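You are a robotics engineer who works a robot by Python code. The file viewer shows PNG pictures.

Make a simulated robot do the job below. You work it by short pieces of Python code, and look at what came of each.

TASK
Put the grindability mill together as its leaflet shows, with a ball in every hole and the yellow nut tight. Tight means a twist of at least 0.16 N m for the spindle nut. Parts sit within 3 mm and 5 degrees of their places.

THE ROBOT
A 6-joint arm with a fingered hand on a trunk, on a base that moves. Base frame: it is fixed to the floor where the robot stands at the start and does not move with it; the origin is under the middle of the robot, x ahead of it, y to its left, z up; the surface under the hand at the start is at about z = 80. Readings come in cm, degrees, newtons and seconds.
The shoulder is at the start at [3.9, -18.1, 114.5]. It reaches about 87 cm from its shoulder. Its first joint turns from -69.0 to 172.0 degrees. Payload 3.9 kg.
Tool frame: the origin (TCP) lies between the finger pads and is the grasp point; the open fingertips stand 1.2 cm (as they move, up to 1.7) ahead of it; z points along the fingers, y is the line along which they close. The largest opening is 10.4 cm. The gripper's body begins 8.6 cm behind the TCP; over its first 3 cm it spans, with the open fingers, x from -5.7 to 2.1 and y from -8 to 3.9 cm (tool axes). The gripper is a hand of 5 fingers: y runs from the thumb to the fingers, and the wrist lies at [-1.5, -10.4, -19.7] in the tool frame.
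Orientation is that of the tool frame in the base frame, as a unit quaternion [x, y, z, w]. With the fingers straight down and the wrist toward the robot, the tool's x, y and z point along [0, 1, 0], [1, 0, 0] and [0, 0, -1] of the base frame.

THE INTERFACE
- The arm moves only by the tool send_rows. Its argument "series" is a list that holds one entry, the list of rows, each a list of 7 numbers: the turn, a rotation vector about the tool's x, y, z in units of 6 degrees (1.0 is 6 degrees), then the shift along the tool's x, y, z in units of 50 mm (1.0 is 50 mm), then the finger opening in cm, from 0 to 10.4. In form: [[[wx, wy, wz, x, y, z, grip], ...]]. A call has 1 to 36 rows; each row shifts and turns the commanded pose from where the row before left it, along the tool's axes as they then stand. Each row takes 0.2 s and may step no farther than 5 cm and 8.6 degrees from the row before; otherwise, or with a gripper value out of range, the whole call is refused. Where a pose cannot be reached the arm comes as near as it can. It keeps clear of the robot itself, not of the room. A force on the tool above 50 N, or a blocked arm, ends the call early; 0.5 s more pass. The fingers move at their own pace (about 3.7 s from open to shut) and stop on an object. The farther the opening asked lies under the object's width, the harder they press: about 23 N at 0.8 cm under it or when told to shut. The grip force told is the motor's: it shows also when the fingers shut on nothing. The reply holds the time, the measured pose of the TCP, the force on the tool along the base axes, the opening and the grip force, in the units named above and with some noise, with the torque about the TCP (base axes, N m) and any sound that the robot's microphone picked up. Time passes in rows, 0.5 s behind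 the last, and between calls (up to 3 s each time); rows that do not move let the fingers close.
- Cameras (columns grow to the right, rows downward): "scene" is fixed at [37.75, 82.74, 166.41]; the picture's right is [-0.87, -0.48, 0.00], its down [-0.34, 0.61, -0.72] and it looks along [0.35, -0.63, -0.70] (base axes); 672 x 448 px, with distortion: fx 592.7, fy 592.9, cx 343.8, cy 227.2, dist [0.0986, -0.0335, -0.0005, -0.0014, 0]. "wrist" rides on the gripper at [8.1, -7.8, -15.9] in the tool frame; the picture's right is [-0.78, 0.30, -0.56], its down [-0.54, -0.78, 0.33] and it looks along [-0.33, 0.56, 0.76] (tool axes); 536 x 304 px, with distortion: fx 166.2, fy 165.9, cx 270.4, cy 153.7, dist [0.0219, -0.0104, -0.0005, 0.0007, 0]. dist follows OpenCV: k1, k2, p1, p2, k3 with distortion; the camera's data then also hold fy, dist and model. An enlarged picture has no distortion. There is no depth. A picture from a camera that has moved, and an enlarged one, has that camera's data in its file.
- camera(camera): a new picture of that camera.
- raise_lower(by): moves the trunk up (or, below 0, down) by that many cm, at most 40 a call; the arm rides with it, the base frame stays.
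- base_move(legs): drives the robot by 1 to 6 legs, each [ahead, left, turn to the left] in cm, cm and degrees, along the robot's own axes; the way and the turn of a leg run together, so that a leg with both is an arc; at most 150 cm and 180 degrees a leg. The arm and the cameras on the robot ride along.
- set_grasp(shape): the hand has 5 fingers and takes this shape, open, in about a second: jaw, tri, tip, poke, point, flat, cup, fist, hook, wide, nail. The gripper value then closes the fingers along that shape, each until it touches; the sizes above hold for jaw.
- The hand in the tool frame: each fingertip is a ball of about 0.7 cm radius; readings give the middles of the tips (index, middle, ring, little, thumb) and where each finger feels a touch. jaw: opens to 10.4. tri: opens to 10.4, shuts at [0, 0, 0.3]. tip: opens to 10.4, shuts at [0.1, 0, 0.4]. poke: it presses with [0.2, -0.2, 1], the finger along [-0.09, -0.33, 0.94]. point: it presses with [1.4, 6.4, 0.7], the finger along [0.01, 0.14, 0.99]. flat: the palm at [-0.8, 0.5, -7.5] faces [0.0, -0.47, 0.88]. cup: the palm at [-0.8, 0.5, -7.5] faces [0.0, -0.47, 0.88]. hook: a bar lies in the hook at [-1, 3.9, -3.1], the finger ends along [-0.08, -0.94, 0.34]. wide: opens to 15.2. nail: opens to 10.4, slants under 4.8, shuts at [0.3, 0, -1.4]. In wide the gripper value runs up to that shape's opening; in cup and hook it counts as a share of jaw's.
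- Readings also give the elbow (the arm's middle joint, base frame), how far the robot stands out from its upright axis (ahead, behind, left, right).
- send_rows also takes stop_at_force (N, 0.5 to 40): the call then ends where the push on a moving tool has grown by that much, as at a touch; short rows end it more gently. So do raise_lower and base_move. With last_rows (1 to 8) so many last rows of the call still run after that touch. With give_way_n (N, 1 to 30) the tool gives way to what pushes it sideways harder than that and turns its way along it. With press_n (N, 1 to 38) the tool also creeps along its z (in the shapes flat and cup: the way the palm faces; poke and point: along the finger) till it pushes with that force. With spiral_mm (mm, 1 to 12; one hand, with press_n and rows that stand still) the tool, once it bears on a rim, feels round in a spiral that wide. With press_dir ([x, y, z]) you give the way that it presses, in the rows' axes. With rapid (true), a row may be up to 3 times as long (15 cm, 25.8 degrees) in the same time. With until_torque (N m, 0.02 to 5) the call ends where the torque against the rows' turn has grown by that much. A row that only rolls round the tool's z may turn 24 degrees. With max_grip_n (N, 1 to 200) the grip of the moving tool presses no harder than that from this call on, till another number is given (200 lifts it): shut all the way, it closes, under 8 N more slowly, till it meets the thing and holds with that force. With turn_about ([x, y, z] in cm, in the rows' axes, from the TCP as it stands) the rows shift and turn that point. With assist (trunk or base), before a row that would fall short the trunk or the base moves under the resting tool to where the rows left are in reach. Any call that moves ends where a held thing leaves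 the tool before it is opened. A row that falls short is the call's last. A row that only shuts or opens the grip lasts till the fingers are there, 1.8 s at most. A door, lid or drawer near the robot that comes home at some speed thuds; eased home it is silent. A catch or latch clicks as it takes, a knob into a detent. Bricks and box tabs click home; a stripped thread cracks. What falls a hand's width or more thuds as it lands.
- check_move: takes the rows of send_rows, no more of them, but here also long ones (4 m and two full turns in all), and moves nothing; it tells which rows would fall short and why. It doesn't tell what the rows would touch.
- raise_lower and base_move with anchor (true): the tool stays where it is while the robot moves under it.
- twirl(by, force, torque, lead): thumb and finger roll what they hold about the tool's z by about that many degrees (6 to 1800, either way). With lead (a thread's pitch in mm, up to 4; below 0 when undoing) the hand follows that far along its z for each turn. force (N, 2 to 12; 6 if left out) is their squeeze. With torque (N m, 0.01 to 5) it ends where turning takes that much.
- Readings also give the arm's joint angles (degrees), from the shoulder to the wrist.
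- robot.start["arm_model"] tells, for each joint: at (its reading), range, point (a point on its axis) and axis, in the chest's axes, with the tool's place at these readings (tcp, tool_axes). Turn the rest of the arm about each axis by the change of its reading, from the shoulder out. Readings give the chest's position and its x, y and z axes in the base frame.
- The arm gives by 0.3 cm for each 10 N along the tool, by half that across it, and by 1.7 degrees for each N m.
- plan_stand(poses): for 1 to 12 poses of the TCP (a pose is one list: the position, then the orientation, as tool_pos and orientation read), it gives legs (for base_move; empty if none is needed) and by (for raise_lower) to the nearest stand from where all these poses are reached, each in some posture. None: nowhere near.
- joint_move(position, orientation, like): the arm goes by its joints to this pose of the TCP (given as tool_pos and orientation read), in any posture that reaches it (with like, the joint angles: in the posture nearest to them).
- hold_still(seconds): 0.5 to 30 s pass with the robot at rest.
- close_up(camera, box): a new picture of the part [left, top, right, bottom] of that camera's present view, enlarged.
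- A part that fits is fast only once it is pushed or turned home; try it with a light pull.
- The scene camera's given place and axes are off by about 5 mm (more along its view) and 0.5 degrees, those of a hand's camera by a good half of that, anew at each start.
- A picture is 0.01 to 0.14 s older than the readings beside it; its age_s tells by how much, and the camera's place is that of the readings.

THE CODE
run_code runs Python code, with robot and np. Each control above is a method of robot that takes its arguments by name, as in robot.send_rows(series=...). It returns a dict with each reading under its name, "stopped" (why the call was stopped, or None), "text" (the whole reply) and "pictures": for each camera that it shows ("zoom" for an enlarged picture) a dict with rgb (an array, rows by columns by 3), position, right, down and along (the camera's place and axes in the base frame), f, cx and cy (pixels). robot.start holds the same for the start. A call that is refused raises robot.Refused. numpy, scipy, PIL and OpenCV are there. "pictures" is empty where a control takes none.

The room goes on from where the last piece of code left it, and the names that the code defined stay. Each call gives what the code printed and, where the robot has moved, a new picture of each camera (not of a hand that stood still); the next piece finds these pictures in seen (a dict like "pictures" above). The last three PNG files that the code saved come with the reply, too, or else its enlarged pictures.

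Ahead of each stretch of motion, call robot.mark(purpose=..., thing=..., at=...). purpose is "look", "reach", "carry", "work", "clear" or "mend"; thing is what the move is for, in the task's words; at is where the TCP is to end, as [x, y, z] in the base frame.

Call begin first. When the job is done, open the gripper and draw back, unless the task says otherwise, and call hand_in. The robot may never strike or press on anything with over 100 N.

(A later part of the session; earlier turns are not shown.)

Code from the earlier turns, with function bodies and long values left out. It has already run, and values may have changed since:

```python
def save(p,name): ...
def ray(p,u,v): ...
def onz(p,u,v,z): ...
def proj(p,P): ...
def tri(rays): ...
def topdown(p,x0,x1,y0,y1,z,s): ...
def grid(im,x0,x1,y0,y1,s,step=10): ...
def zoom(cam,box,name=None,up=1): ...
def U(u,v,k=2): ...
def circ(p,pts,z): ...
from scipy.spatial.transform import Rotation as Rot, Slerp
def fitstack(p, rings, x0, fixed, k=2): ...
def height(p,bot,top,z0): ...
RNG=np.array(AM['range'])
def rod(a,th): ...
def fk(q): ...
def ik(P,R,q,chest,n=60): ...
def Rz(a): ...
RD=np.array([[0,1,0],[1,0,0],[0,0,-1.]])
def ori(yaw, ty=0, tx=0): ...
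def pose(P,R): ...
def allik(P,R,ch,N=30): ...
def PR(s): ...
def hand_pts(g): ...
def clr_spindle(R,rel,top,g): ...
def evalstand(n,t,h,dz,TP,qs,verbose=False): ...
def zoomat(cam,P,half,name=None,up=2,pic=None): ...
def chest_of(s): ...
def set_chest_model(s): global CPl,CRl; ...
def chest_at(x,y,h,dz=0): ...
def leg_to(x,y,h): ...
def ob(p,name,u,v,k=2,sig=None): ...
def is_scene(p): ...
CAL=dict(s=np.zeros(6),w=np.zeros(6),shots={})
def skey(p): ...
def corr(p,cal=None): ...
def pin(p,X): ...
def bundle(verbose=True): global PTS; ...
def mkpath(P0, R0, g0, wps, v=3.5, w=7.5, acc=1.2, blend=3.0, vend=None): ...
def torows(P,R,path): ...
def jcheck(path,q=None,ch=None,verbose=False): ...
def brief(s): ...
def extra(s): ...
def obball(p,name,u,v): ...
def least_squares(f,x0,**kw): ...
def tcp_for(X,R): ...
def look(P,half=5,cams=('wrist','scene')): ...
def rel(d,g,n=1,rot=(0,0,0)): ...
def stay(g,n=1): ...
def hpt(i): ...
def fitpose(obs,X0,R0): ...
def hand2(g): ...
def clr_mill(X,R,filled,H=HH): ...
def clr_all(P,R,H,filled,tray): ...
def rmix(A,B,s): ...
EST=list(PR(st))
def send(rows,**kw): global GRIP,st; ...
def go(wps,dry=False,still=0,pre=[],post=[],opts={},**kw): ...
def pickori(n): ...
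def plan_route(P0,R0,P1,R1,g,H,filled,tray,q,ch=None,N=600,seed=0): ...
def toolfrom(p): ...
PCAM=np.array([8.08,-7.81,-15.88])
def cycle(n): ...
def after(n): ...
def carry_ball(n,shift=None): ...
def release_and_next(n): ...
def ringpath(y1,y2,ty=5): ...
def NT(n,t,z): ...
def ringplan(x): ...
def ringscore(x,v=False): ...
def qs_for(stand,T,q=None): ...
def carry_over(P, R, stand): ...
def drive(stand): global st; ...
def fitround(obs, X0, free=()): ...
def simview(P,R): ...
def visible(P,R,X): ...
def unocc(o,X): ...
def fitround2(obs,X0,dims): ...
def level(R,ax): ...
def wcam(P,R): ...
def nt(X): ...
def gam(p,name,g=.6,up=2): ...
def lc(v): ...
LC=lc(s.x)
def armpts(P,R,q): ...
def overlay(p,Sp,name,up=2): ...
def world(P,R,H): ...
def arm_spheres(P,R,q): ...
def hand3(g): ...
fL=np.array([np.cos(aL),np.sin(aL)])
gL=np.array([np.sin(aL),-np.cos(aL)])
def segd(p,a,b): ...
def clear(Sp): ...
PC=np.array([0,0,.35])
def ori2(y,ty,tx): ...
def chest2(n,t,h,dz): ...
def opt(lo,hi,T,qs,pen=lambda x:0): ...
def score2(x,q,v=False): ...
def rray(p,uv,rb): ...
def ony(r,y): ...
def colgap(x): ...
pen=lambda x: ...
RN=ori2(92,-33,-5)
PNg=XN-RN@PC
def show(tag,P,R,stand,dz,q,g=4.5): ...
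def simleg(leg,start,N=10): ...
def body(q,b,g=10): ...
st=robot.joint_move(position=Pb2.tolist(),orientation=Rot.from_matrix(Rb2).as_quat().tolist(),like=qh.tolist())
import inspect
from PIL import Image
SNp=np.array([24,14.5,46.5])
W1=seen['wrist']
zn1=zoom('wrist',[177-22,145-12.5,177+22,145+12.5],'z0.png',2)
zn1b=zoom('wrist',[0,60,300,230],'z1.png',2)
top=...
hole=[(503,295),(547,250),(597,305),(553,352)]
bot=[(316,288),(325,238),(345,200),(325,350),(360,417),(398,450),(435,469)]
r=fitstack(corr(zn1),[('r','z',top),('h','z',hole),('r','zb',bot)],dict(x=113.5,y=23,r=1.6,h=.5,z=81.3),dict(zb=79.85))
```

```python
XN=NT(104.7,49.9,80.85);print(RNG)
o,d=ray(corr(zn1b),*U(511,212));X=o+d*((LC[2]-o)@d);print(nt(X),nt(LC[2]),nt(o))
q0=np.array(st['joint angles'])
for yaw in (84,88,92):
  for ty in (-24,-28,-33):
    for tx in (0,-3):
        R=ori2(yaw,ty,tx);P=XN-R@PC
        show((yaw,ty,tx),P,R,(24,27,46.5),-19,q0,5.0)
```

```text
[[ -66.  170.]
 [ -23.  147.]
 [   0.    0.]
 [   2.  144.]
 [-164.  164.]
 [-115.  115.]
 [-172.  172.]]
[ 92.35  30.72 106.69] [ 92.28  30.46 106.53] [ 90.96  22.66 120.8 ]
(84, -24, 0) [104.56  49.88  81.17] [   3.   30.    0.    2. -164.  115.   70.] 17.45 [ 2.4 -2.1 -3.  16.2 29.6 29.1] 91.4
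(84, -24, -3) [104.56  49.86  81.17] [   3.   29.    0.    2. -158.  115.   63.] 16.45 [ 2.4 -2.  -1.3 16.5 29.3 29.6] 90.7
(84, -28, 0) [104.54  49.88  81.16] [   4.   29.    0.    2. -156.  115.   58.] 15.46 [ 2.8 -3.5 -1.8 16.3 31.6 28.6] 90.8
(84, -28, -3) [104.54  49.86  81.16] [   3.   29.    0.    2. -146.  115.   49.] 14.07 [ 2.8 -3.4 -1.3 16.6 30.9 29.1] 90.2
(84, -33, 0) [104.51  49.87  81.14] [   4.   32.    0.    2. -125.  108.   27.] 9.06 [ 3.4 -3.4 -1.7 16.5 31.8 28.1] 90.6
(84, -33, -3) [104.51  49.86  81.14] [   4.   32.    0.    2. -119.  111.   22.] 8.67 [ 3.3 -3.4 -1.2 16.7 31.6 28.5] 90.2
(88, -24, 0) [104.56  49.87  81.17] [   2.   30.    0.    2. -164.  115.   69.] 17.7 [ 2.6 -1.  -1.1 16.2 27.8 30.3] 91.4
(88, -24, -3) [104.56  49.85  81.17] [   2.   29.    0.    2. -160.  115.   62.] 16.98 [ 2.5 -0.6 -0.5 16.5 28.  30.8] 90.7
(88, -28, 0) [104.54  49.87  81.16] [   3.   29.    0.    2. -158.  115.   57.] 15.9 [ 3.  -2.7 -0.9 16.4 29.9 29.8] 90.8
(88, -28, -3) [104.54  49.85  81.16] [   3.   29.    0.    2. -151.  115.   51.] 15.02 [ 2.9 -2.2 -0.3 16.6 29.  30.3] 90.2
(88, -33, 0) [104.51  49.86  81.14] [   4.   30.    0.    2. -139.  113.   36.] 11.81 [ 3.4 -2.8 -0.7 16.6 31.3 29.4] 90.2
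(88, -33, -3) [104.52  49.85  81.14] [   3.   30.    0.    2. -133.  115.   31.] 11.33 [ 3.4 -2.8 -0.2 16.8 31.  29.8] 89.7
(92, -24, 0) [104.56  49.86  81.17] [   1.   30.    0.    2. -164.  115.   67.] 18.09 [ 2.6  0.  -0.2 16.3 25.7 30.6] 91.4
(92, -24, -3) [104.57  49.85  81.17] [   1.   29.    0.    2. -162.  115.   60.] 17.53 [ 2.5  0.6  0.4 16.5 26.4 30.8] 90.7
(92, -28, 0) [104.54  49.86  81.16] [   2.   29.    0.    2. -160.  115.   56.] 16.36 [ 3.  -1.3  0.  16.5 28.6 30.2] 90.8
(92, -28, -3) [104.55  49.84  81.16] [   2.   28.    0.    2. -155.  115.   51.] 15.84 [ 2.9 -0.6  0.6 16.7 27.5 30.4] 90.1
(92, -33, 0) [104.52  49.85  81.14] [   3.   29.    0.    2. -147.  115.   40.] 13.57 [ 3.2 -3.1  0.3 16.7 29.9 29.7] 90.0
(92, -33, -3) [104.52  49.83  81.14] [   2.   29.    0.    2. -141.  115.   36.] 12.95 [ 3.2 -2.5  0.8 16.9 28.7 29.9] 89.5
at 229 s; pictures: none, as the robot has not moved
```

```python
qg=np.array([45,53,0,40,-96,60,74.])
print(np.round(RN,3),np.round(ori2(92,-33,-5),3),np.round(RD,2))
show('RN',XN-RN@PC,RN,(24,27,46.5),-19,qg,5.0)
for yaw in (84,88,92):
  for ty in (-24,-28,-33):
    for tx in (0,-3):
        R=ori2(yaw,ty,tx);P=XN-R@PC
        show((yaw,ty,tx),P,R,(24,27,46.5),-19,qg,5.0)
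```

```text
[[-0.84 -0.04  0.54]
 [ 0.02  1.    0.09]
 [-0.54  0.09 -0.83]] [[-0.84 -0.04  0.54]
 [ 0.02  1.    0.09]
 [-0.54  0.09 -0.83]] [[ 0.  1.  0.]
 [ 1.  0.  0.]
 [ 0.  0. -1.]]
RN [104.52  49.82  81.14] [   2.   28.    0.    2. -138.  115.   33.] 12.73 [ 3.2 -2.   1.1 17.  27.8 30.1] 89.2
(84, -24, 0) [104.56  49.88  81.17] [   3.   30.    0.    2. -164.  115.   70.] 17.45 [ 2.4 -2.1 -3.  16.2 29.6 29.1] 91.4
(84, -24, -3) [104.56  49.86  81.17] [   3.   29.    0.    2. -158.  115.   63.] 16.45 [ 2.4 -2.  -1.3 16.5 29.3 29.6] 90.7
(84, -28, 0) [104.54  49.88  81.16] [   4.   29.    0.    2. -156.  115.   58.] 15.46 [ 2.8 -3.5 -1.8 16.3 31.6 28.6] 90.8
(84, -28, -3) [104.54  49.86  81.16] [   3.   29.    0.    2. -146.  115.   49.] 14.07 [ 2.8 -3.4 -1.3 16.6 30.9 29.1] 90.2
(84, -33, 0) [104.51  49.87  81.14] [   4.   32.    0.    2. -125.  108.   27.] 9.06 [ 3.4 -3.4 -1.7 16.5 31.8 28.1] 90.6
(84, -33, -3) [104.51  49.86  81.14] [   4.   32.    0.    2. -119.  111.   22.] 8.67 [ 3.3 -3.4 -1.2 16.7 31.6 28.5] 90.2
(88, -24, 0) [104.56  49.87  81.17] [   2.   30.    0.    2. -164.  115.   69.] 17.7 [ 2.6 -1.  -1.1 16.2 27.8 30.3] 91.4
(88, -24, -3) [104.56  49.85  81.17] [   2.   29.    0.    2. -160.  115.   62.] 16.98 [ 2.5 -0.6 -0.5 16.5 28.  30.8] 90.7
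(88, -28, 0) [104.54  49.87  81.16] [   3.   29.    0.    2. -158.  115.   57.] 15.9 [ 3.  -2.7 -0.9 16.4 29.9 29.8] 90.8
(88, -28, -3) [104.54  49.85  81.16] [   3.   29.    0.    2. -151.  115.   51.] 15.02 [ 2.9 -2.2 -0.3 16.6 29.  30.3] 90.2
(88, -33, 0) [104.51  49.86  81.14] [   4.   30.    0.    2. -139.  113.   36.] 11.81 [ 3.4 -2.8 -0.7 16.6 31.3 29.4] 90.2
(88, -33, -3) [104.52  49.85  81.14] [   3.   30.    0.    2. -133.  115.   31.] 11.33 [ 3.4 -2.8 -0.2 16.8 31.  29.8] 89.7
(92, -24, 0) [104.56  49.86  81.17] [   1.   30.    0.    2. -164.  115.   67.] 18.09 [ 2.6  0.  -0.2 16.3 25.7 30.6] 91.4
(92, -24, -3) [104.57  49.85  81.17] [   1.   29.    0.    2. -162.  115.   60.] 17.53 [ 2.5  0.6  0.4 16.5 26.4 30.8] 90.7
(92, -28, 0) [104.54  49.86  81.16] [   2.   29.    0.    2. -160.  115.   56.] 16.36 [ 3.  -1.3  0.  16.5 28.6 30.2] 90.8
(92, -28, -3) [104.55  49.84  81.16] [   2.   28.    0.    2. -155.  115.   51.] 15.84 [ 2.9 -0.6  0.6 16.7 27.5 30.4] 90.1
(92, -33, 0) [104.52  49.85  81.14] [   3.   29.    0.    2. -147.  115.   40.] 13.57 [ 3.2 -3.1  0.3 16.7 29.9 29.7] 90.0
(92, -33, -3) [104.52  49.83  81.14] [   2.   29.    0.    2. -141.  115.   36.] 12.95 [ 3.2 -2.5  0.8 16.9 28.7 29.9] 89.5
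at 229 s; pictures: none, as the robot has not moved
```

```python
used=set()
for k,v in list(globals().items()):
    if inspect.isfunction(v) and v.__globals__ is globals():
        def names(c):
            s=set(c.co_names)
            for k2 in c.co_consts:
                if inspect.iscode(k2): s|=names(k2)
            return s
        used|={n for n in names(v.__code__) if n in globals() and not callable(globals()[n]) and not inspect.ismodule(globals()[n])}
print(sorted(used))
```

```text
['AX', 'BALL', 'CAL', 'CPl', 'CRl', 'CYL', 'DS', 'EST', 'GRIP', 'HA', 'HCl', 'HNs', 'HO2', 'JI', 'KNOWN', 'L0', 'L1', 'LC', 'M', 'OBS', 'PC', 'PCAM', 'PLAN', 'POST', 'PT', 'PTS', 'QUAD', 'RCAM', 'RD', 'RIM', 'RNG', 'ROD', 'RT0', 'S', 'SPD', 'T', 'TCP0', 'TRI', 'W', 'WALL', 'XN', 'XR', 'ZP', 'eL', 'fL', 'gL', 'hole', 'mask', 'nL', 'nT', 'q0', 'qd', 'rng', 'robot', 'seen', 'st', 'tT', 'x']
at 229 s; pictures: none, as the robot has not moved
```

```python
am=robot.start['arm_model'];print(am)
```

```text
{'at': [-3.03, 146.87, 0.0, 130.26, 86.04, -22.29, 68.94], 'range': [[-66.0, 170.0], [-23.0, 147.0], [0.0, 0.0], [2.0, 144.0], [-164.0, 164.0], [-115.0, 115.0], [-172.0, 172.0]], 'point': [[3.85, -10.83, 0.13], [3.85, -17.8, 0.15], [4.28, -23.2, 8.47], [8.26, -35.8, 27.72], [17.41, -33.64, 23.9], [36.73, -28.6, 15.89], [40.5, -28.62, 11.89]], 'axis': [[-0.0003, -1.0, 0.0029], [-0.9987, 0.0005, 0.0518], [0.0, 0.0, 0.0], [0.0286, 0.839, 0.5434], [0.7342, 0.3513, -0.581], [0.6786, -0.3566, 0.6421], [0.6864, -0.0033, -0.7273]], 'slides': [False, False, False, False, False, False, False], 'tcp': [49.29, -27.19, -2.57], 'tool_axes': [[0.0001, 1.0, -0.0045], [0.9939, 0.0004, 0.1105], [0.1105, -0.0045, -0.9939]]}
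at 229 s; pictures: none, as the robot has not moved
```

```python
q0=np.array(am['at'],float)
cp_,cR_=chest_of(st);print(cp_+cR_@fk(np.array(st['joint angles']))[0],st['tool_pos'])
show('RN',XN-RN@PC,RN,(24,27,46.5),-19,qg,5.0)
for yaw in (88,92,95):
  for ty in (-24,-28,-33):
    for tx in (0,-3):
        R=ori2(yaw,ty,tx);P=XN-R@PC
        show((yaw,ty,tx),P,R,(24,27,46.5),-19,qg,5.0)
```

```text
[108.41   9.4  112.91] [108.55, 9.32, 112.65]
RN [104.52  49.82  81.14] [ 44.  53.   0.  41. -96.  60.  76.] 0.01 [ 3.2  1.3  1.1 17.  28.7 30.1] 88.2
(88, -24, 0) [104.56  49.87  81.17] [  56.   51.    0.   33. -112.   68.   83.] 0.0 [ 2.6 -1.4 -1.1 16.2 31.6 29.5] 90.5
(88, -24, -3) [104.56  49.85  81.17] [  55.   51.    0.   32. -107.   67.   82.] 0.0 [ 2.5 -0.8 -0.5 16.5 31.2 29.9] 90.2
(88, -28, 0) [104.54  49.87  81.16] [  50.   52.    0.   40. -109.   64.   85.] 0.02 [ 3.  -0.4 -0.9 16.4 30.3 29.8] 89.4
(88, -28, -3) [104.54  49.85  81.16] [  49.   52.    0.   39. -104.   63.   83.] 0.01 [ 2.9  0.2 -0.3 16.6 30.  30.3] 89.1
(88, -33, 0) [104.51  49.86  81.14] [  44.   53.    0.   46. -106.   59.   85.] 0.01 [ 3.4  0.2 -0.7 16.6 28.7 29.4] 88.4
(88, -33, -3) [104.52  49.85  81.14] [  42.   53.    0.   46. -101.   57.   84.] 0.0 [ 3.4  0.8 -0.2 16.8 28.2 29.8] 88.2
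(92, -24, 0) [104.56  49.86  81.17] [  59.   50.    0.   28. -112.   70.   77.] 0.0 [ 2.6 -1.7 -0.2 16.3 32.1 28.8] 91.1
(92, -24, -3) [104.57  49.85  81.17] [  58.   50.    0.   27. -108.   70.   75.] 0.0 [ 2.5 -1.2  0.4 16.5 31.9 29.1] 90.8
(92, -28, 0) [104.54  49.86  81.16] [  53.   51.    0.   36. -108.   67.   78.] 0.01 [ 3.  -0.6  0.  16.5 30.8 30.2] 89.8
(92, -28, -3) [104.55  49.84  81.16] [  52.   52.    0.   35. -103.   66.   77.] 0.01 [ 2.9 -0.   0.6 16.7 30.6 30.4] 89.5
(92, -33, 0) [104.52  49.85  81.14] [  46.   53.    0.   43. -104.   61.   79.] 0.0 [ 3.2  0.4  0.3 16.7 29.3 29.7] 88.7
(92, -33, -3) [104.52  49.83  81.14] [ 45.  53.   0.  42. -99.  60.  77.] 0.0 [ 3.2  1.   0.8 16.9 28.9 29.9] 88.4
(95, -24, 0) [104.57  49.85  81.17] [  62.   50.    0.   24. -113.   72.   72.] 0.01 [ 2.4 -2.1  0.6 16.3 32.5 28.2] 91.5
(95, -24, -3) [104.57  49.84  81.17] [  62.   50.    0.   22. -109.   72.   70.] 0.01 [ 2.3 -1.6  1.2 16.5 32.5 28.4] 90.7
(95, -28, 0) [104.54  49.85  81.16] [  55.   51.    0.   32. -108.   69.   73.] 0.02 [ 3.  -0.8  0.6 16.5 31.3 29.9] 90.2
(95, -28, -3) [104.55  49.83  81.16] [  54.   51.    0.   31. -103.   68.   72.] 0.0 [ 2.9 -0.3  1.2 16.7 31.1 30.1] 90.0
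(95, -33, 0) [104.52  49.84  81.14] [  47.   52.    0.   40. -102.   63.   74.] 0.0 [ 3.1  0.5  1.  16.8 29.8 29.8] 88.9
(95, -33, -3) [104.52  49.82  81.14] [ 47.  52.   0.  39. -98.  63.  72.] 0.0 [ 3.1  1.   1.4 17.  29.6 30. ] 88.6
at 229 s; pictures: none, as the robot has not moved
```

```python
zn1c=zoom('wrist',[40,85,160,153],'z0.png',2)
def uvz(X): return np.array([(X[:2]-LC[0,:2])@fL,(X[:2]-LC[0,:2])@gL,X[2]-80])
pc=corr(zn1b)
for pp in [(408,273),(283,128),(221,385),(2,200),(600,208)]: print(uvz(onz(pc,*U(*pp),80.0)))
g3=np.r_[gL,0];Ft=onz(pc,*U(408,273),80.0)
o_,d_=ray(pc,*U(468,205));print('strut edge',uvz(o_+d_*((Ft-o_)@g3)/(d_@g3)))
print([uvz(c) for c in LC])
for pp in [(511,219),(2,28),(511,207),(2,12)]:
    o_,d_=ray(pc,*U(*pp));print('edge',uvz(o_+d_*((LC[2]+[0,.2,0]-o_)@g3)/(d_@g3)))
for pp in [(372,610),(600,422),(808,248)]: print(uvz(onz(pc,*U(*pp),79.85)))
```

```text
[17.89 33.05  0.  ]
[ 9.96 33.14  0.  ]
[18.99 41.6   0.  ]
[10.28 41.72  0.  ]
[19.03 20.8   0.  ]
strut edge [15.34 33.05  9.08]
[array([0., 0., 0.]), array([ 0.  , 41.96,  0.  ]), array([14.74, 41.96, 26.53]), array([14.74, -0.  , 26.53])]
edge [14.94 41.77 26.67]
edge [ 7.66 41.77 12.78]
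edge [14.7  41.77 26.94]
edge [ 7.5  41.77 13.57]
[31.6  44.31 -0.15]
[31.62 29.75 -0.15]
[31.44  1.51 -0.15]
at 229 s; pictures: z0.png
```

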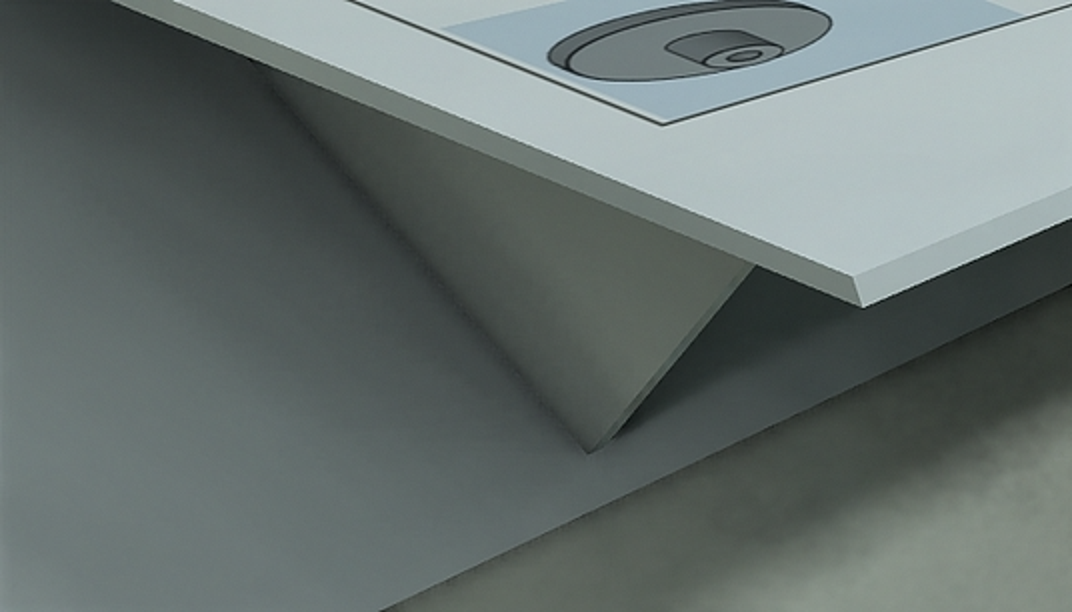

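```python
def evalg(yaw,ty,tx,sn,stt,h,dz,off=0,g=5.0):
    R=ori2(yaw,ty,tx);P=XN-R@PC-off*R[:,1]
    q,e=ik(P,R,qg,chest2(sn,stt,h,dz))
    if e>.1 or q[3]<25: return None
    A=arm_spheres(P,R,q);c=clear(np.r_[world(P,R,hand3(g)),A]);return c,q,(A[:,2]-A[:,3]).min()
import itertools
for tx in (0,-3,-6):
  for dz in (-19,-23):
    res=[]
    for yaw,ty,stt in itertools.product((92,96,100,104,108),(-33,-37,-41,-45,-50),(18,22,26,30,34)):
        e_=evalg(yaw,ty,tx,24.3,stt,46.5,dz)
        if e_: res.append((min(e_[0][:3]),yaw,ty,stt,e_))
    res.sort(key=lambda z:-z[0])
    for r_ in res[:4]: print(tx,dz,r_[1:4],r_[4][0].round(1),r_[4][1].round(),round(r_[4][2],1))
```

```text
0 -19 (104, -41, 26) [ 2.6  2.   2.3 17.4 28.2 29.6] [ 44.  52.   0.  41. -94.  62.  59.] 87.8
0 -19 (100, -41, 26) [ 2.8  1.9  2.2 17.2 27.3 29.4] [ 41.  53.   0.  45. -95.  58.  66.] 87.5
0 -19 (104, -41, 22) [ 2.6  1.9  2.3 17.4 27.1 29.6] [  52.   47.    0.   35. -101.   61.   59.] 88.0
0 -19 (108, -45, 18) [ 2.4  2.3  1.9 17.5 25.2 29.6] [  58.   43.    0.   27. -102.   60.   49.] 87.0
0 -23 (108, -41, 18) [ 2.5  2.4  2.4 17.5 25.6 29.8] [  64.   45.    0.   29. -108.   67.   57.] 86.9
0 -23 (108, -41, 22) [ 2.5  2.6  2.4 17.5 27.4 29.8] [  57.   50.    0.   37. -101.   68.   59.] 85.9
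0 -23 (108, -41, 26) [ 2.5  2.6  2.4 17.5 28.6 29.8] [ 49.  55.   0.  42. -93.  68.  59.] 85.8
0 -23 (108, -41, 30) [ 2.5  2.6  2.4 17.5 28.9 29.8] [ 41.  60.   0.  45. -84.  68.  58.] 86.1
-3 -19 (104, -41, 26) [ 2.6  2.4  2.5 17.4 28.2 29.8] [ 44.  52.   0.  39. -90.  62.  57.] 87.4
-3 -19 (100, -41, 22) [ 2.8  2.4  2.3 17.2 26.4 29.6] [ 49.  48.   0.  39. -98.  58.  63.] 87.2
-3 -19 (100, -41, 26) [ 2.8  2.4  2.3 17.2 27.2 29.6] [ 41.  53.   0.  44. -91.  57.  64.] 87.2
-3 -19 (104, -41, 22) [ 2.6  2.3  2.5 17.4 27.1 29.8] [ 52.  47.   0.  33. -97.  61.  57.] 87.4
-3 -23 (100, -37, 26) [ 2.8  2.6  2.7 17.2 28.2 29.9] [ 48.  55.   0.  44. -95.  65.  71.] 85.5
-3 -23 (100, -37, 30) [ 2.8  2.5  2.7 17.2 28.3 29.9] [ 39.  61.   0.  48. -86.  64.  70.] 86.0
-3 -23 (100, -37, 22) [ 2.8  2.5  2.7 17.2 27.2 29.9] [  55.   50.    0.   40. -103.   65.   70.] 85.8
-3 -23 (104, -41, 18) [ 2.6  3.1  2.5 17.4 25.2 29.8] [  61.   45.    0.   33. -105.   63.   62.] 85.8
-6 -19 (104, -41, 22) [ 2.6  2.7  2.7 17.4 27.1 30.1] [ 52.  47.   0.  32. -93.  61.  55.] 86.5
-6 -19 (104, -41, 26) [ 2.6  2.7  2.7 17.4 28.3 30.1] [ 44.  52.   0.  37. -86.  62.  56.] 86.6
-6 -19 (104, -41, 30) [ 2.6  2.6  2.7 17.4 28.6 30.1] [ 36.  56.   0.  41. -78.  62.  55.] 86.5
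-6 -19 (100, -41, 18) [ 2.8  2.5  2.5 17.2 25.  29.8] [  56.   43.    0.   30. -100.   56.   59.] 86.7
-6 -23 (100, -37, 22) [ 2.8  3.   3.  17.2 27.  30.1] [ 55.  50.   0.  38. -99.  65.  69.] 85.5
-6 -23 (100, -37, 26) [ 2.8  3.   3.  17.2 28.  30.1] [ 47.  55.   0.  43. -91.  65.  69.] 85.4
-6 -23 (100, -37, 30) [ 2.8  2.9  3.  17.2 28.2 30.1] [ 39.  61.   0.  47. -82.  63.  68.] 85.9
-6 -23 (100, -37, 18) [ 2.8  2.8  3.  17.2 25.4 30.1] [  62.   45.    0.   31. -106.   64.   67.] 86.2
at 229 s; pictures: none, as the robot has not moved
```

```python
RN0=RN.copy();RN=ori2(101,-40,-1);PNg=XN-RN@PC
S_hi=robot.camera(camera='scene')['pictures']['scene']
robot.mark(purpose='reach',thing='yellow nut',at=[float(x) for x in PNg])
st=robot.raise_lower(by=-10);print(st['text']);EST[:]=PR(st);print(nt(PR(st)[0]))
S_lo=robot.camera(camera='scene')['pictures']['scene']
Image.fromarray(np.c_['1',S_hi['rgb'][:,400:],S_lo['rgb'][:,400:]]).resize((1088,896),Image.LANCZOS).save('s.png')
```

```text
clock: 231.0
tool_pos: [108.59, 9.24, 102.74]
orientation: [-0.004, 0.958, 0.046, 0.283]
wrist_force: [-0.1, 0.6, 0.3]
ft_torque: [0.0, 0.03, 0.02]
finger_gap: 10.01
grasp_force: 0.1
shape: tip
fingertips: [[-0.09, 5.42, 0.35], [-0.88, -0.28, -4.72], [-2.53, -0.63, -5.51], [-3.59, -0.79, -6.23], [0.02, -5.89, 0.17]]
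joint angles: [49.1, 58.7, 0.0, 50.8, -103.3, 71.3, 89.5]
elbow: [71.99, -11.39, 108.64]
trunk travel left (down, up): [-29.4, 16.3]
robot x, y, heading: [26.83, 8.13, 46.5]
stands out: [62.6, 31.0, 28.7, 70.6]
chest position: [26.31, 7.41, 118.97]
chest axes: [[0.6886, 0.7215, -0.0728], [-0.7232, 0.6907, 0.0043], [0.0534, 0.0496, 0.9973]]
[103.25  34.88 102.74]
at 231 s; pictures: scene, wrist, s.png
```

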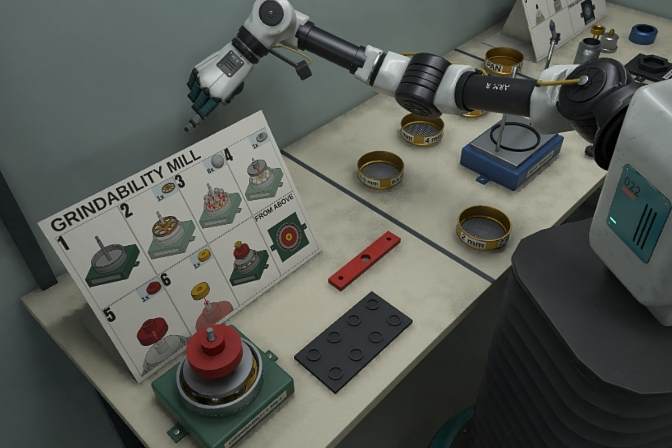

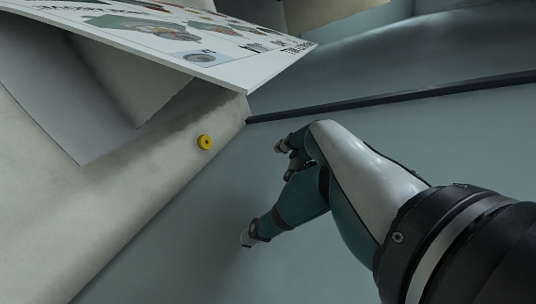

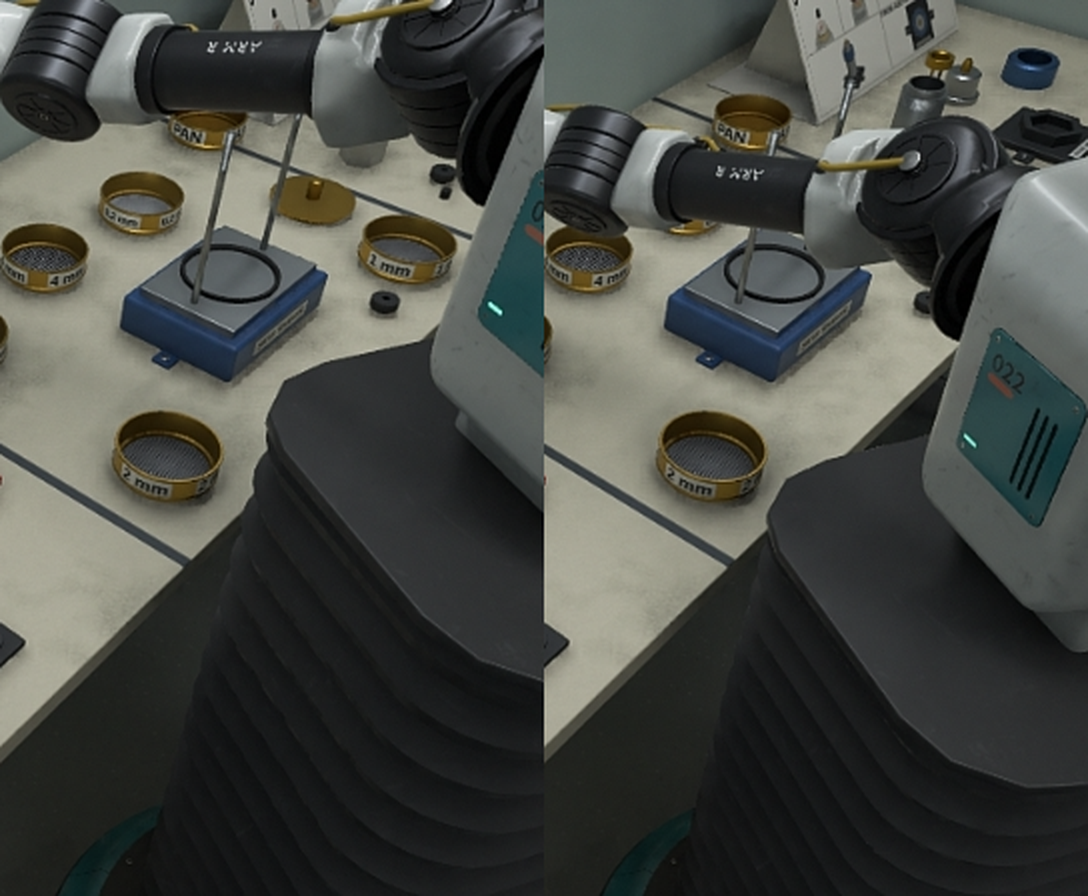

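```python
for z in (100,95,90,85,80,75,70):
    print(z,nt(onz(corr(S_hi),533.5,212.5,z)),nt(onz(corr(S_hi),542,190,z)),'|',nt(onz(corr(S_lo),512,259,z)),nt(onz(corr(S_lo),520,240,z)))
x_,y_,h_=st['robot x, y, heading']
def rb(X): return (Rz(-h_)@(X-[x_,y_,0])).round(1)
hi=[(533.5,212.5),(542,190),(566,178),(608,306),(636,328),(672,339)]
lo=[(512,259),(520,240),(543,228),(580,360),(607,383),(644,393),(672,392)]
for z in (100,95,90,85): print('hi',z,[rb(onz(corr(S_hi),*p_,z))[:2].tolist() for p_ in hi])
for z in (90,85,80,75): print('lo',z,[rb(onz(corr(S_lo),*p_,z))[:2].tolist() for p_ in lo])
for p_ in [(400,379),(495,282),(603,182)]: print(nt(onz(corr(S_lo),*p_,77.5)),nt(onz(corr(S_lo),*p_,79.85)))
zc=zoom('scene',[372,190,672,390],None);Image.fromarray(gam(zc['rgb']) if False else (255*(zc['rgb']/255.)**.5).astype('uint8')).resize((1344,896),Image.BICUBIC).save('z0.png')
```

```text
100 [ 43.83  14.49 100.  ] [ 45.7    8.41 100.  ] | [ 40.86  26.06 100.  ] [ 42.1   21.63 100.  ]
95 [45.84  8.85 95.  ] [47.85  2.32 95.  ] | [42.64 21.29 95.  ] [43.98 16.53 95.  ]
90 [47.85  3.21 90.  ] [50.01 -3.78 90.  ] | [44.43 16.52 90.  ] [45.86 11.43 90.  ]
85 [49.86 -2.43 85.  ] [52.16 -9.87 85.  ] | [46.21 11.76 85.  ] [47.74  6.33 85.  ]
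80 [51.87 -8.06 80.  ] [ 54.31 -15.97  80.  ] | [48.    6.99 80.  ] [49.62  1.23 80.  ]
75 [ 53.88 -13.7   75.  ] [ 56.46 -22.07  75.  ] | [49.78  2.22 75.  ] [51.5  -3.87 75.  ]
70 [ 55.89 -19.34  70.  ] [ 58.61 -28.16  70.  ] | [51.57 -2.54 70.  ] [53.38 -8.97 70.  ]
hi 100 [[9.9, -17.0], [5.6, -21.7], [-0.0, -23.2], [10.4, 3.3], [9.2, 7.6], [6.0, 10.5]]
hi 95 [[6.0, -21.6], [1.4, -26.6], [-4.7, -28.3], [6.6, 0.3], [5.3, 4.9], [1.7, 8.0]]
hi 90 [[2.1, -26.1], [-2.9, -31.4], [-9.3, -33.3], [2.7, -2.7], [1.3, 2.3], [-2.5, 5.5]]
hi 85 [[-1.8, -30.6], [-7.1, -36.3], [-14.0, -38.3], [-1.2, -5.7], [-2.7, -0.4], [-6.7, 3.1]]
lo 90 [[12.0, -16.5], [8.3, -20.3], [2.7, -21.8], [12.8, 4.8], [11.5, 9.3], [7.5, 12.1], [3.8, 13.0]]
lo 85 [[8.7, -20.4], [4.8, -24.5], [-1.1, -26.1], [9.6, 2.3], [8.2, 7.0], [4.0, 10.0], [-0.0, 11.1]]
lo 80 [[5.5, -24.4], [1.3, -28.6], [-5.0, -30.3], [6.4, -0.2], [4.9, 4.8], [0.5, 8.0], [-3.8, 9.1]]
lo 75 [[2.2, -28.3], [-2.2, -32.8], [-8.9, -34.6], [3.2, -2.7], [1.6, 2.6], [-3.1, 6.0], [-7.6, 7.1]]
[48.14 41.99 77.5 ] [47.32 43.24 79.85]
[48.05 12.28 77.5 ] [47.24 14.32 79.85]
[ 46.57 -30.84  77.5 ] [ 45.79 -27.66  79.85]
at 231 s; pictures: z0.png
```

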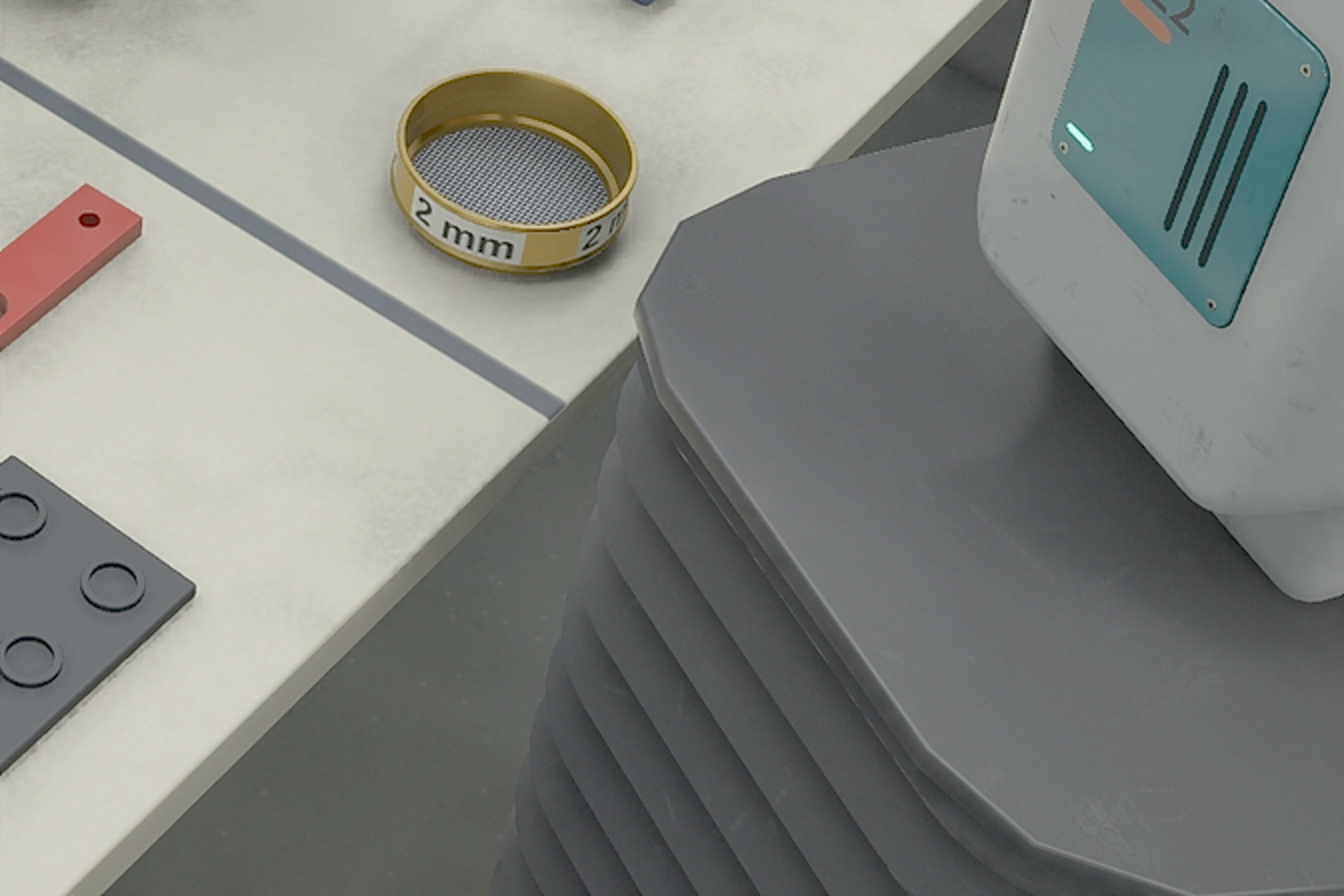

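```python
W2=seen['wrist'];zn2=zoomat('wrist',XN,3.5,None)
robot.mark(purpose='reach',thing='yellow nut',at=[float(x) for x in PNg])
st=robot.raise_lower(by=-10);print(st['text']);EST[:]=PR(st);print(nt(PR(st)[0]))
zn3=zoomat('wrist',XN,3.5,'z0.png')
print(chest2(*nt(np.r_[st['robot x, y, heading'][:2],0])[:2],46.5,-20))
```

```text
clock: 232.8
tool_pos: [108.56, 9.33, 92.85]
orientation: [-0.004, 0.958, 0.046, 0.284]
wrist_force: [0.0, -0.6, 0.1]
ft_torque: [-0.01, 0.01, -0.02]
finger_gap: 10.01
grasp_force: 0.1
shape: tip
fingertips: [[-0.09, 5.42, 0.35], [-0.88, -0.28, -4.72], [-2.53, -0.63, -5.51], [-3.59, -0.79, -6.23], [0.02, -5.89, 0.17]]
joint angles: [46.0, 65.3, 0.0, 58.3, -94.3, 68.8, 93.0]
elbow: [72.69, -13.1, 98.68]
trunk travel left (down, up): [-19.4, 26.3]
robot x, y, heading: [26.83, 8.13, 46.5]
stands out: [62.5, 31.0, 28.7, 70.8]
chest position: [28.35, 9.36, 108.6]
chest axes: [[0.6785, 0.7115, -0.1826], [-0.7232, 0.6907, 0.0043], [0.1292, 0.1292, 0.9832]]
[103.2   34.96  92.85]
(array([ 27.73,   8.9 , 108.73]), array([[ 0.68, -0.73,  0.11],
       [ 0.72,  0.69,  0.11],
       [-0.15,  0.  ,  0.99]]))
at 233 s; pictures: scene, wrist, z0.png
```

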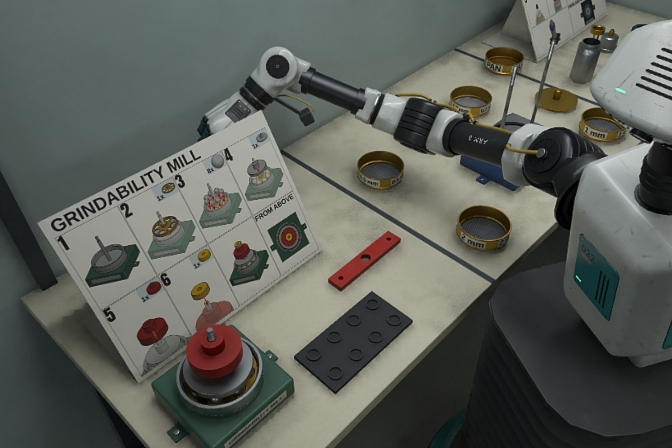

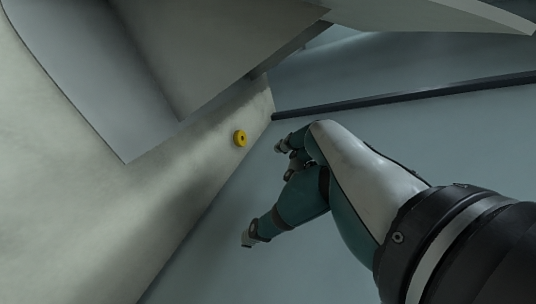

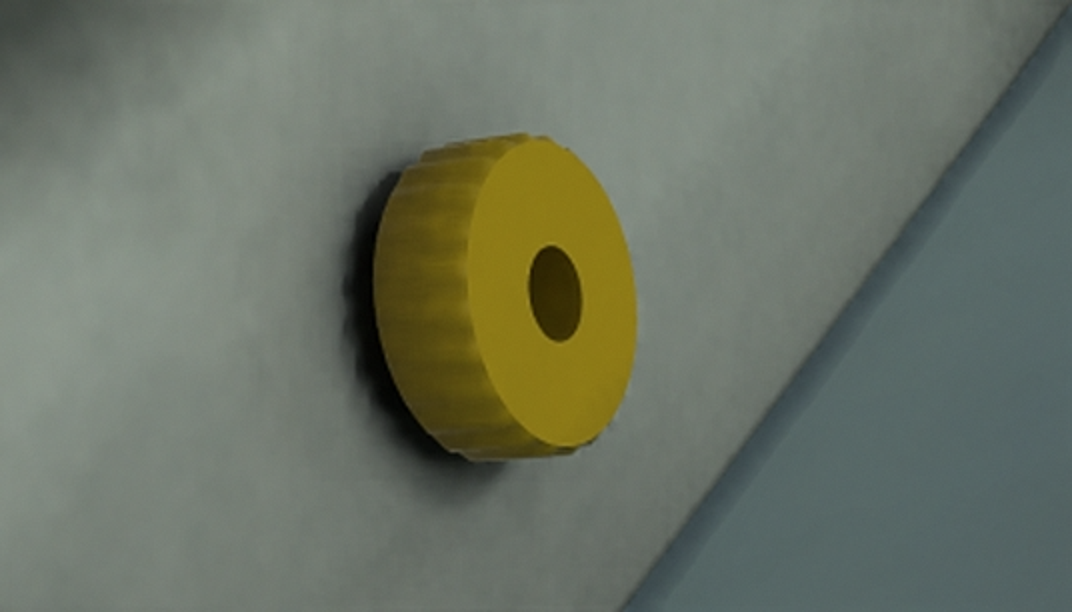

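```python
top3=[(467,260),(474,200),(500,155),(538,137),(580,163),(620,230),(637,315),(625,395),(597,436),(565,446),(525,425),(490,370),(473,310)]
hole3=[(528,285),(551,245),(582,300),(560,342)]
bot3=[(374,270),(380,220),(399,178),(383,335),(402,390),(428,433)]
v_,f_=fitround2([(zn1,'r',0,top),(zn1,'h',0,hole),(zn1,'rb','d',bot),(zn3,'r',0,top3),(zn3,'h',0,hole3),(zn3,'rb','d',bot3)],XN+[0,0,.3],dict(r=1.73,h=.55,rb=1.8,d=1.2))
print(v_,nt(v_[:3]),np.abs(f_).max())
print(fitstack(corr(zn3),[('r','z',top3),('h','z',hole3),('rb','zb',bot3)],dict(x=113.5,y=23,r=1.6,h=.5,z=81.3,rb=1.8),dict(zb=79.85)))
CPl_hi,CRl_hi=CPl.copy(),CRl.copy()
set_chest_model(st);CPl_lo,CRl_lo=CPl.copy(),CRl.copy()
def show2(tag,P,R,stand,q,g=5.0):
    q,e=ik(P,R,q,chest_at(*NT(stand[0],stand[1],0)[:2],stand[2]));A=arm_spheres(P,R,q);print(tag,nt(P),np.round(q),round(e,2),clear(np.r_[world(P,R,hand3(g)),A]).round(1),round((A[:,2]-A[:,3]).min(),1),'elbow',nt(A[-4,:3]).round(1));return q
for tx in (0,-1,-2):
  for yaw,ty in((98,-37),(101,-38),(101,-40),(104,-41)):
    R=ori2(yaw,ty,tx)
    for stt in (24,27): show2((yaw,ty,tx,stt),XN-R@PC,R,(24.1,stt,46.5),qg)
```

```text
[113.22  23.    81.83  -2.    -0.76   1.72   0.55   1.76   1.16] [104.47  49.34  81.83] 0.08201186133548699
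({'x': 114.1, 'y': 23.93, 'r': 1.77, 'h': 0.56, 'z': 81.01, 'rb': 1.87}, 0.029)
(98, -37, 0, 24) [104.5   49.82  81.13] [  50.   51.    0.   44. -103.   62.   72.] 0.01 [ 2.9  1.8  1.7 17.1 27.7 29.6] 87.2 elbow [72.6 20.5 93.7]
(98, -37, 0, 27) [104.5   49.82  81.13] [ 44.  55.   0.  47. -97.  62.  72.] 0.01 [ 2.9  1.8  1.7 17.1 28.1 29.6] 87.3 elbow [72.6 20.6 93.8]
(101, -38, 0, 24) [104.5   49.81  81.13] [  50.   51.    0.   42. -101.   63.   68.] 0.01 [ 2.8  2.   2.5 17.2 27.9 29.6] 87.2 elbow [72.7 20.7 93.9]
(101, -38, 0, 27) [104.5   49.81  81.13] [ 44.  55.   0.  45. -95.  63.  67.] 0.01 [ 2.8  2.   2.5 17.2 28.3 29.6] 87.4 elbow [72.6 20.8 93.9]
(101, -40, 0, 24) [104.5   49.81  81.12] [ 48.  52.   0.  44. -99.  61.  67.] 0.02 [ 2.7  2.3  2.3 17.3 27.3 29.5] 86.8 elbow [72.5 19.9 93.4]
(101, -40, 0, 27) [104.5   49.81  81.12] [ 42.  56.   0.  47. -92.  60.  67.] 0.01 [ 2.7  2.3  2.3 17.3 27.5 29.5] 87.0 elbow [72.4 20.1 93.5]
(104, -41, 0, 24) [104.5   49.79  81.11] [ 49.  51.   0.  42. -97.  63.  62.] 0.0 [ 2.6  2.5  2.3 17.4 27.5 29.6] 86.8 elbow [72.5 20.2 93.5]
(104, -41, 0, 27) [104.5   49.79  81.11] [ 43.  55.   0.  45. -91.  62.  62.] 0.02 [ 2.6  2.5  2.3 17.4 27.8 29.6] 87.0 elbow [72.4 20.3 93.6]
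(98, -37, -1, 24) [104.51  49.82  81.13] [  49.   51.    0.   43. -101.   62.   72.] 0.01 [ 2.9  2.   1.9 17.1 27.7 29.7] 87.1 elbow [72.6 20.4 93.7]
(98, -37, -1, 27) [104.51  49.82  81.13] [ 43.  55.   0.  47. -95.  61.  72.] 0.01 [ 2.9  2.   1.9 17.1 28.  29.7] 87.2 elbow [72.5 20.5 93.7]
(101, -38, -1, 24) [104.51  49.81  81.13] [ 50.  51.   0.  41. -99.  63.  67.] 0.01 [ 2.8  2.1  2.6 17.3 27.8 29.7] 87.1 elbow [72.7 20.6 93.8]
(101, -38, -1, 27) [104.51  49.81  81.13] [ 44.  55.   0.  45. -93.  63.  67.] 0.01 [ 2.8  2.1  2.6 17.3 28.3 29.7] 87.3 elbow [72.6 20.8 93.8]
(101, -40, -1, 24) [104.5   49.8   81.12] [ 48.  52.   0.  44. -97.  61.  67.] 0.02 [ 2.8  2.5  2.4 17.3 27.3 29.6] 86.7 elbow [72.4 19.9 93.3]
(101, -40, -1, 27) [104.5   49.8   81.12] [ 42.  56.   0.  47. -91.  60.  66.] 0.01 [ 2.8  2.4  2.4 17.3 27.5 29.6] 87.0 elbow [72.4 20.  93.5]
(104, -41, -1, 24) [104.5   49.79  81.11] [ 48.  51.   0.  42. -96.  62.  61.] 0.0 [ 2.6  2.7  2.3 17.4 27.5 29.7] 86.8 elbow [72.5 20.2 93.5]
(104, -41, -1, 27) [104.5   49.79  81.11] [ 43.  55.   0.  45. -89.  62.  61.] 0.02 [ 2.6  2.6  2.3 17.4 27.8 29.7] 87.0 elbow [72.4 20.3 93.5]
(98, -37, -2, 24) [104.51  49.81  81.13] [  49.   51.    0.   43. -100.   62.   71.] 0.01 [ 2.9  2.1  2.  17.2 27.6 29.7] 87.0 elbow [72.6 20.3 93.6]
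(98, -37, -2, 27) [104.51  49.81  81.13] [ 43.  55.   0.  46. -94.  61.  71.] 0.01 [ 2.9  2.1  2.  17.2 27.9 29.7] 87.2 elbow [72.5 20.5 93.7]
(101, -38, -2, 24) [104.51  49.8   81.13] [ 50.  51.   0.  41. -98.  63.  66.] 0.01 [ 2.8  2.3  2.7 17.3 27.8 29.8] 87.1 elbow [72.7 20.6 93.8]
(101, -38, -2, 27) [104.51  49.8   81.13] [ 44.  55.   0.  44. -92.  63.  66.] 0.01 [ 2.8  2.3  2.7 17.3 28.2 29.8] 87.2 elbow [72.6 20.7 93.8]
(101, -40, -2, 24) [104.5   49.8   81.12] [ 47.  52.   0.  43. -96.  61.  66.] 0.02 [ 2.8  2.6  2.5 17.3 27.3 29.6] 86.6 elbow [72.4 19.8 93.3]
(101, -40, -2, 27) [104.5   49.8   81.12] [ 41.  56.   0.  46. -90.  60.  66.] 0.01 [ 2.8  2.6  2.5 17.3 27.4 29.6] 86.9 elbow [72.3 20.  93.4]
(104, -41, -2, 24) [104.5   49.78  81.11] [ 48.  51.   0.  41. -94.  62.  61.] 0.0 [ 2.6  2.8  2.4 17.4 27.5 29.7] 86.7 elbow [72.5 20.2 93.5]
(104, -41, -2, 27) [104.5   49.78  81.11] [ 42.  55.   0.  44. -88.  62.  61.] 0.0 [ 2.6  2.8  2.4 17.4 27.8 29.7] 86.9 elbow [72.4 20.3 93.5]
at 233 s; pictures: none, as the robot has not moved
```

```python
W3=seen['wrist']
za=zoom('wrist',[110,110,190,170],'z0.png',2)
Image.fromarray(zn2['rgb']).resize((1072,612),Image.BICUBIC).save('z1.png')
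print(zn1['position'],zn2['position'],zn3['position'],W1['position'],W2['position'],W3['position'])
print(CAL['w'],CAL['s'])
```

```text
[ 93.53   0.3  120.78] [ 93.54   0.31 110.85] [ 93.32   0.14 101.01] [ 93.53   0.3  120.78] [ 93.54   0.31 110.85] [ 93.32   0.14 101.01]
[ 0.09  0.13  0.14 -0.08  0.27  0.02] [-0.15 -0.1   0.16  0.54 -0.05  0.22]
at 233 s; pictures: z0.png, z1.png
```

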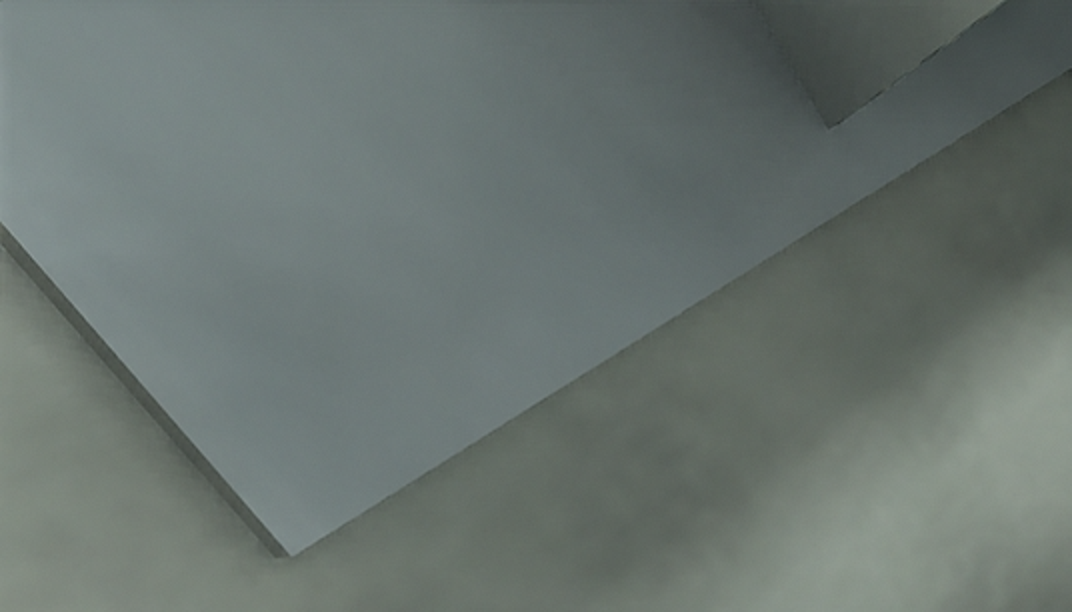

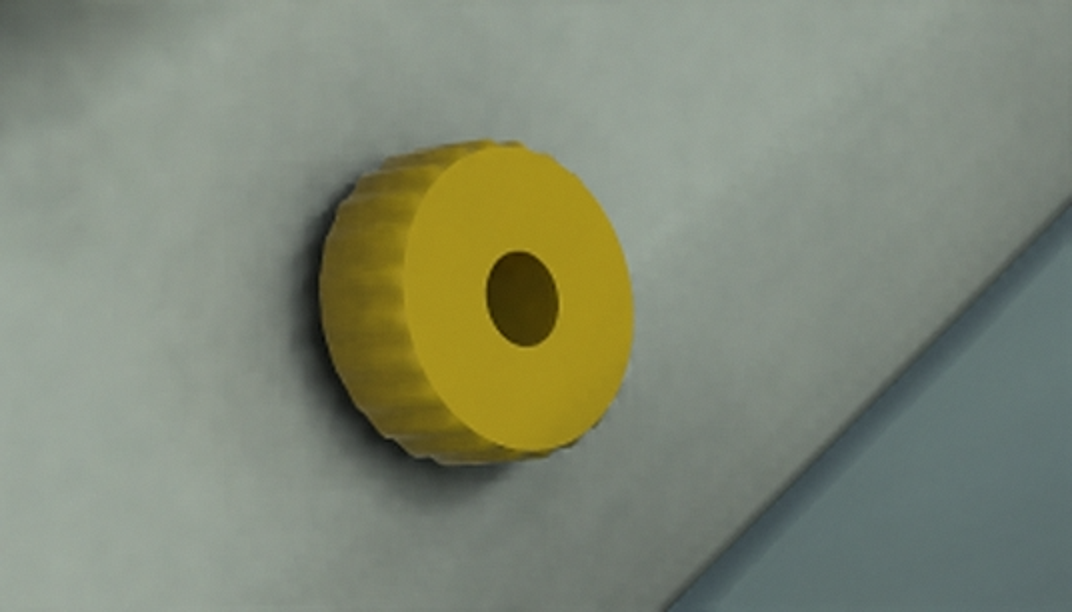

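```python
def withpos(p,pos): q_=dict(p);q_['position']=np.array(pos,float);return q_
Rm=PR(st)[1]
camz=[np.array(t_)+Rm@PCAM for t_ in ([108.55,9.32,112.65],[108.59,9.24,102.74],[108.56,9.33,92.85])];print(camz)
for z_ in (zn1,zn2,zn3): print(np.degrees(Rot.from_matrix(toolfrom(z_)[1]@Rm.T).as_rotvec()),toolfrom(z_)[0])
xy=np.mean([c[:2] for c in camz]+[z_['position'][:2] for z_ in (zn1,zn2,zn3)],0)
pz=[withpos(z_,np.r_[xy,(c[2]+z_['position'][2])/2]) for z_,c in zip((zn1,zn2,zn3),camz)]
for z_,c in zip(pz,[(550,301),(522.5,299),(555,293.5)]): print([nt(onz(corr(z_),*U(*c),zz)) for zz in (81.05,81.25)])
for zz in (80.05,80.25):
  print(nt(onz(corr(withpos(zn1b,pz[0]['position'])),*U(222,384),zz)),nt(onz(corr(withpos(za,pz[2]['position'])),*U(291,556),zz)))
  print(nt(onz(corr(withpos(zn1c,pz[0]['position'])),*U(588,454),zz)),nt(onz(corr(withpos(za,pz[2]['position'])),*U(829,129),zz)))
```

```text
[array([ 93.41,   0.26, 120.84]), array([ 93.45,   0.18, 110.93]), array([ 93.42,   0.27, 101.04])]
[-0.07  0.16  0.05] [108.64   9.36 112.54]
[-0.12  0.13 -0.03] [108.67   9.35 102.61]
[ 0.11 -0.15 -0.03] [108.49   9.21  92.88]
[array([104.63,  49.83,  81.05]), array([104.56,  49.7 ,  81.25])]
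[array([104.78,  49.83,  81.05]), array([104.68,  49.65,  81.25])]
[array([105.17,  50.53,  81.05]), array([105.03,  50.25,  81.25])]
[96.45 30.67 80.05] [96.75 30.8  80.05]
[95.62 38.97 80.05] [95.92 39.24 80.05]
[96.42 30.63 80.25] [96.69 30.72 80.25]
[95.6  38.89 80.25] [95.87 39.08 80.25]
at 233 s; pictures: none, as the robot has not moved
```

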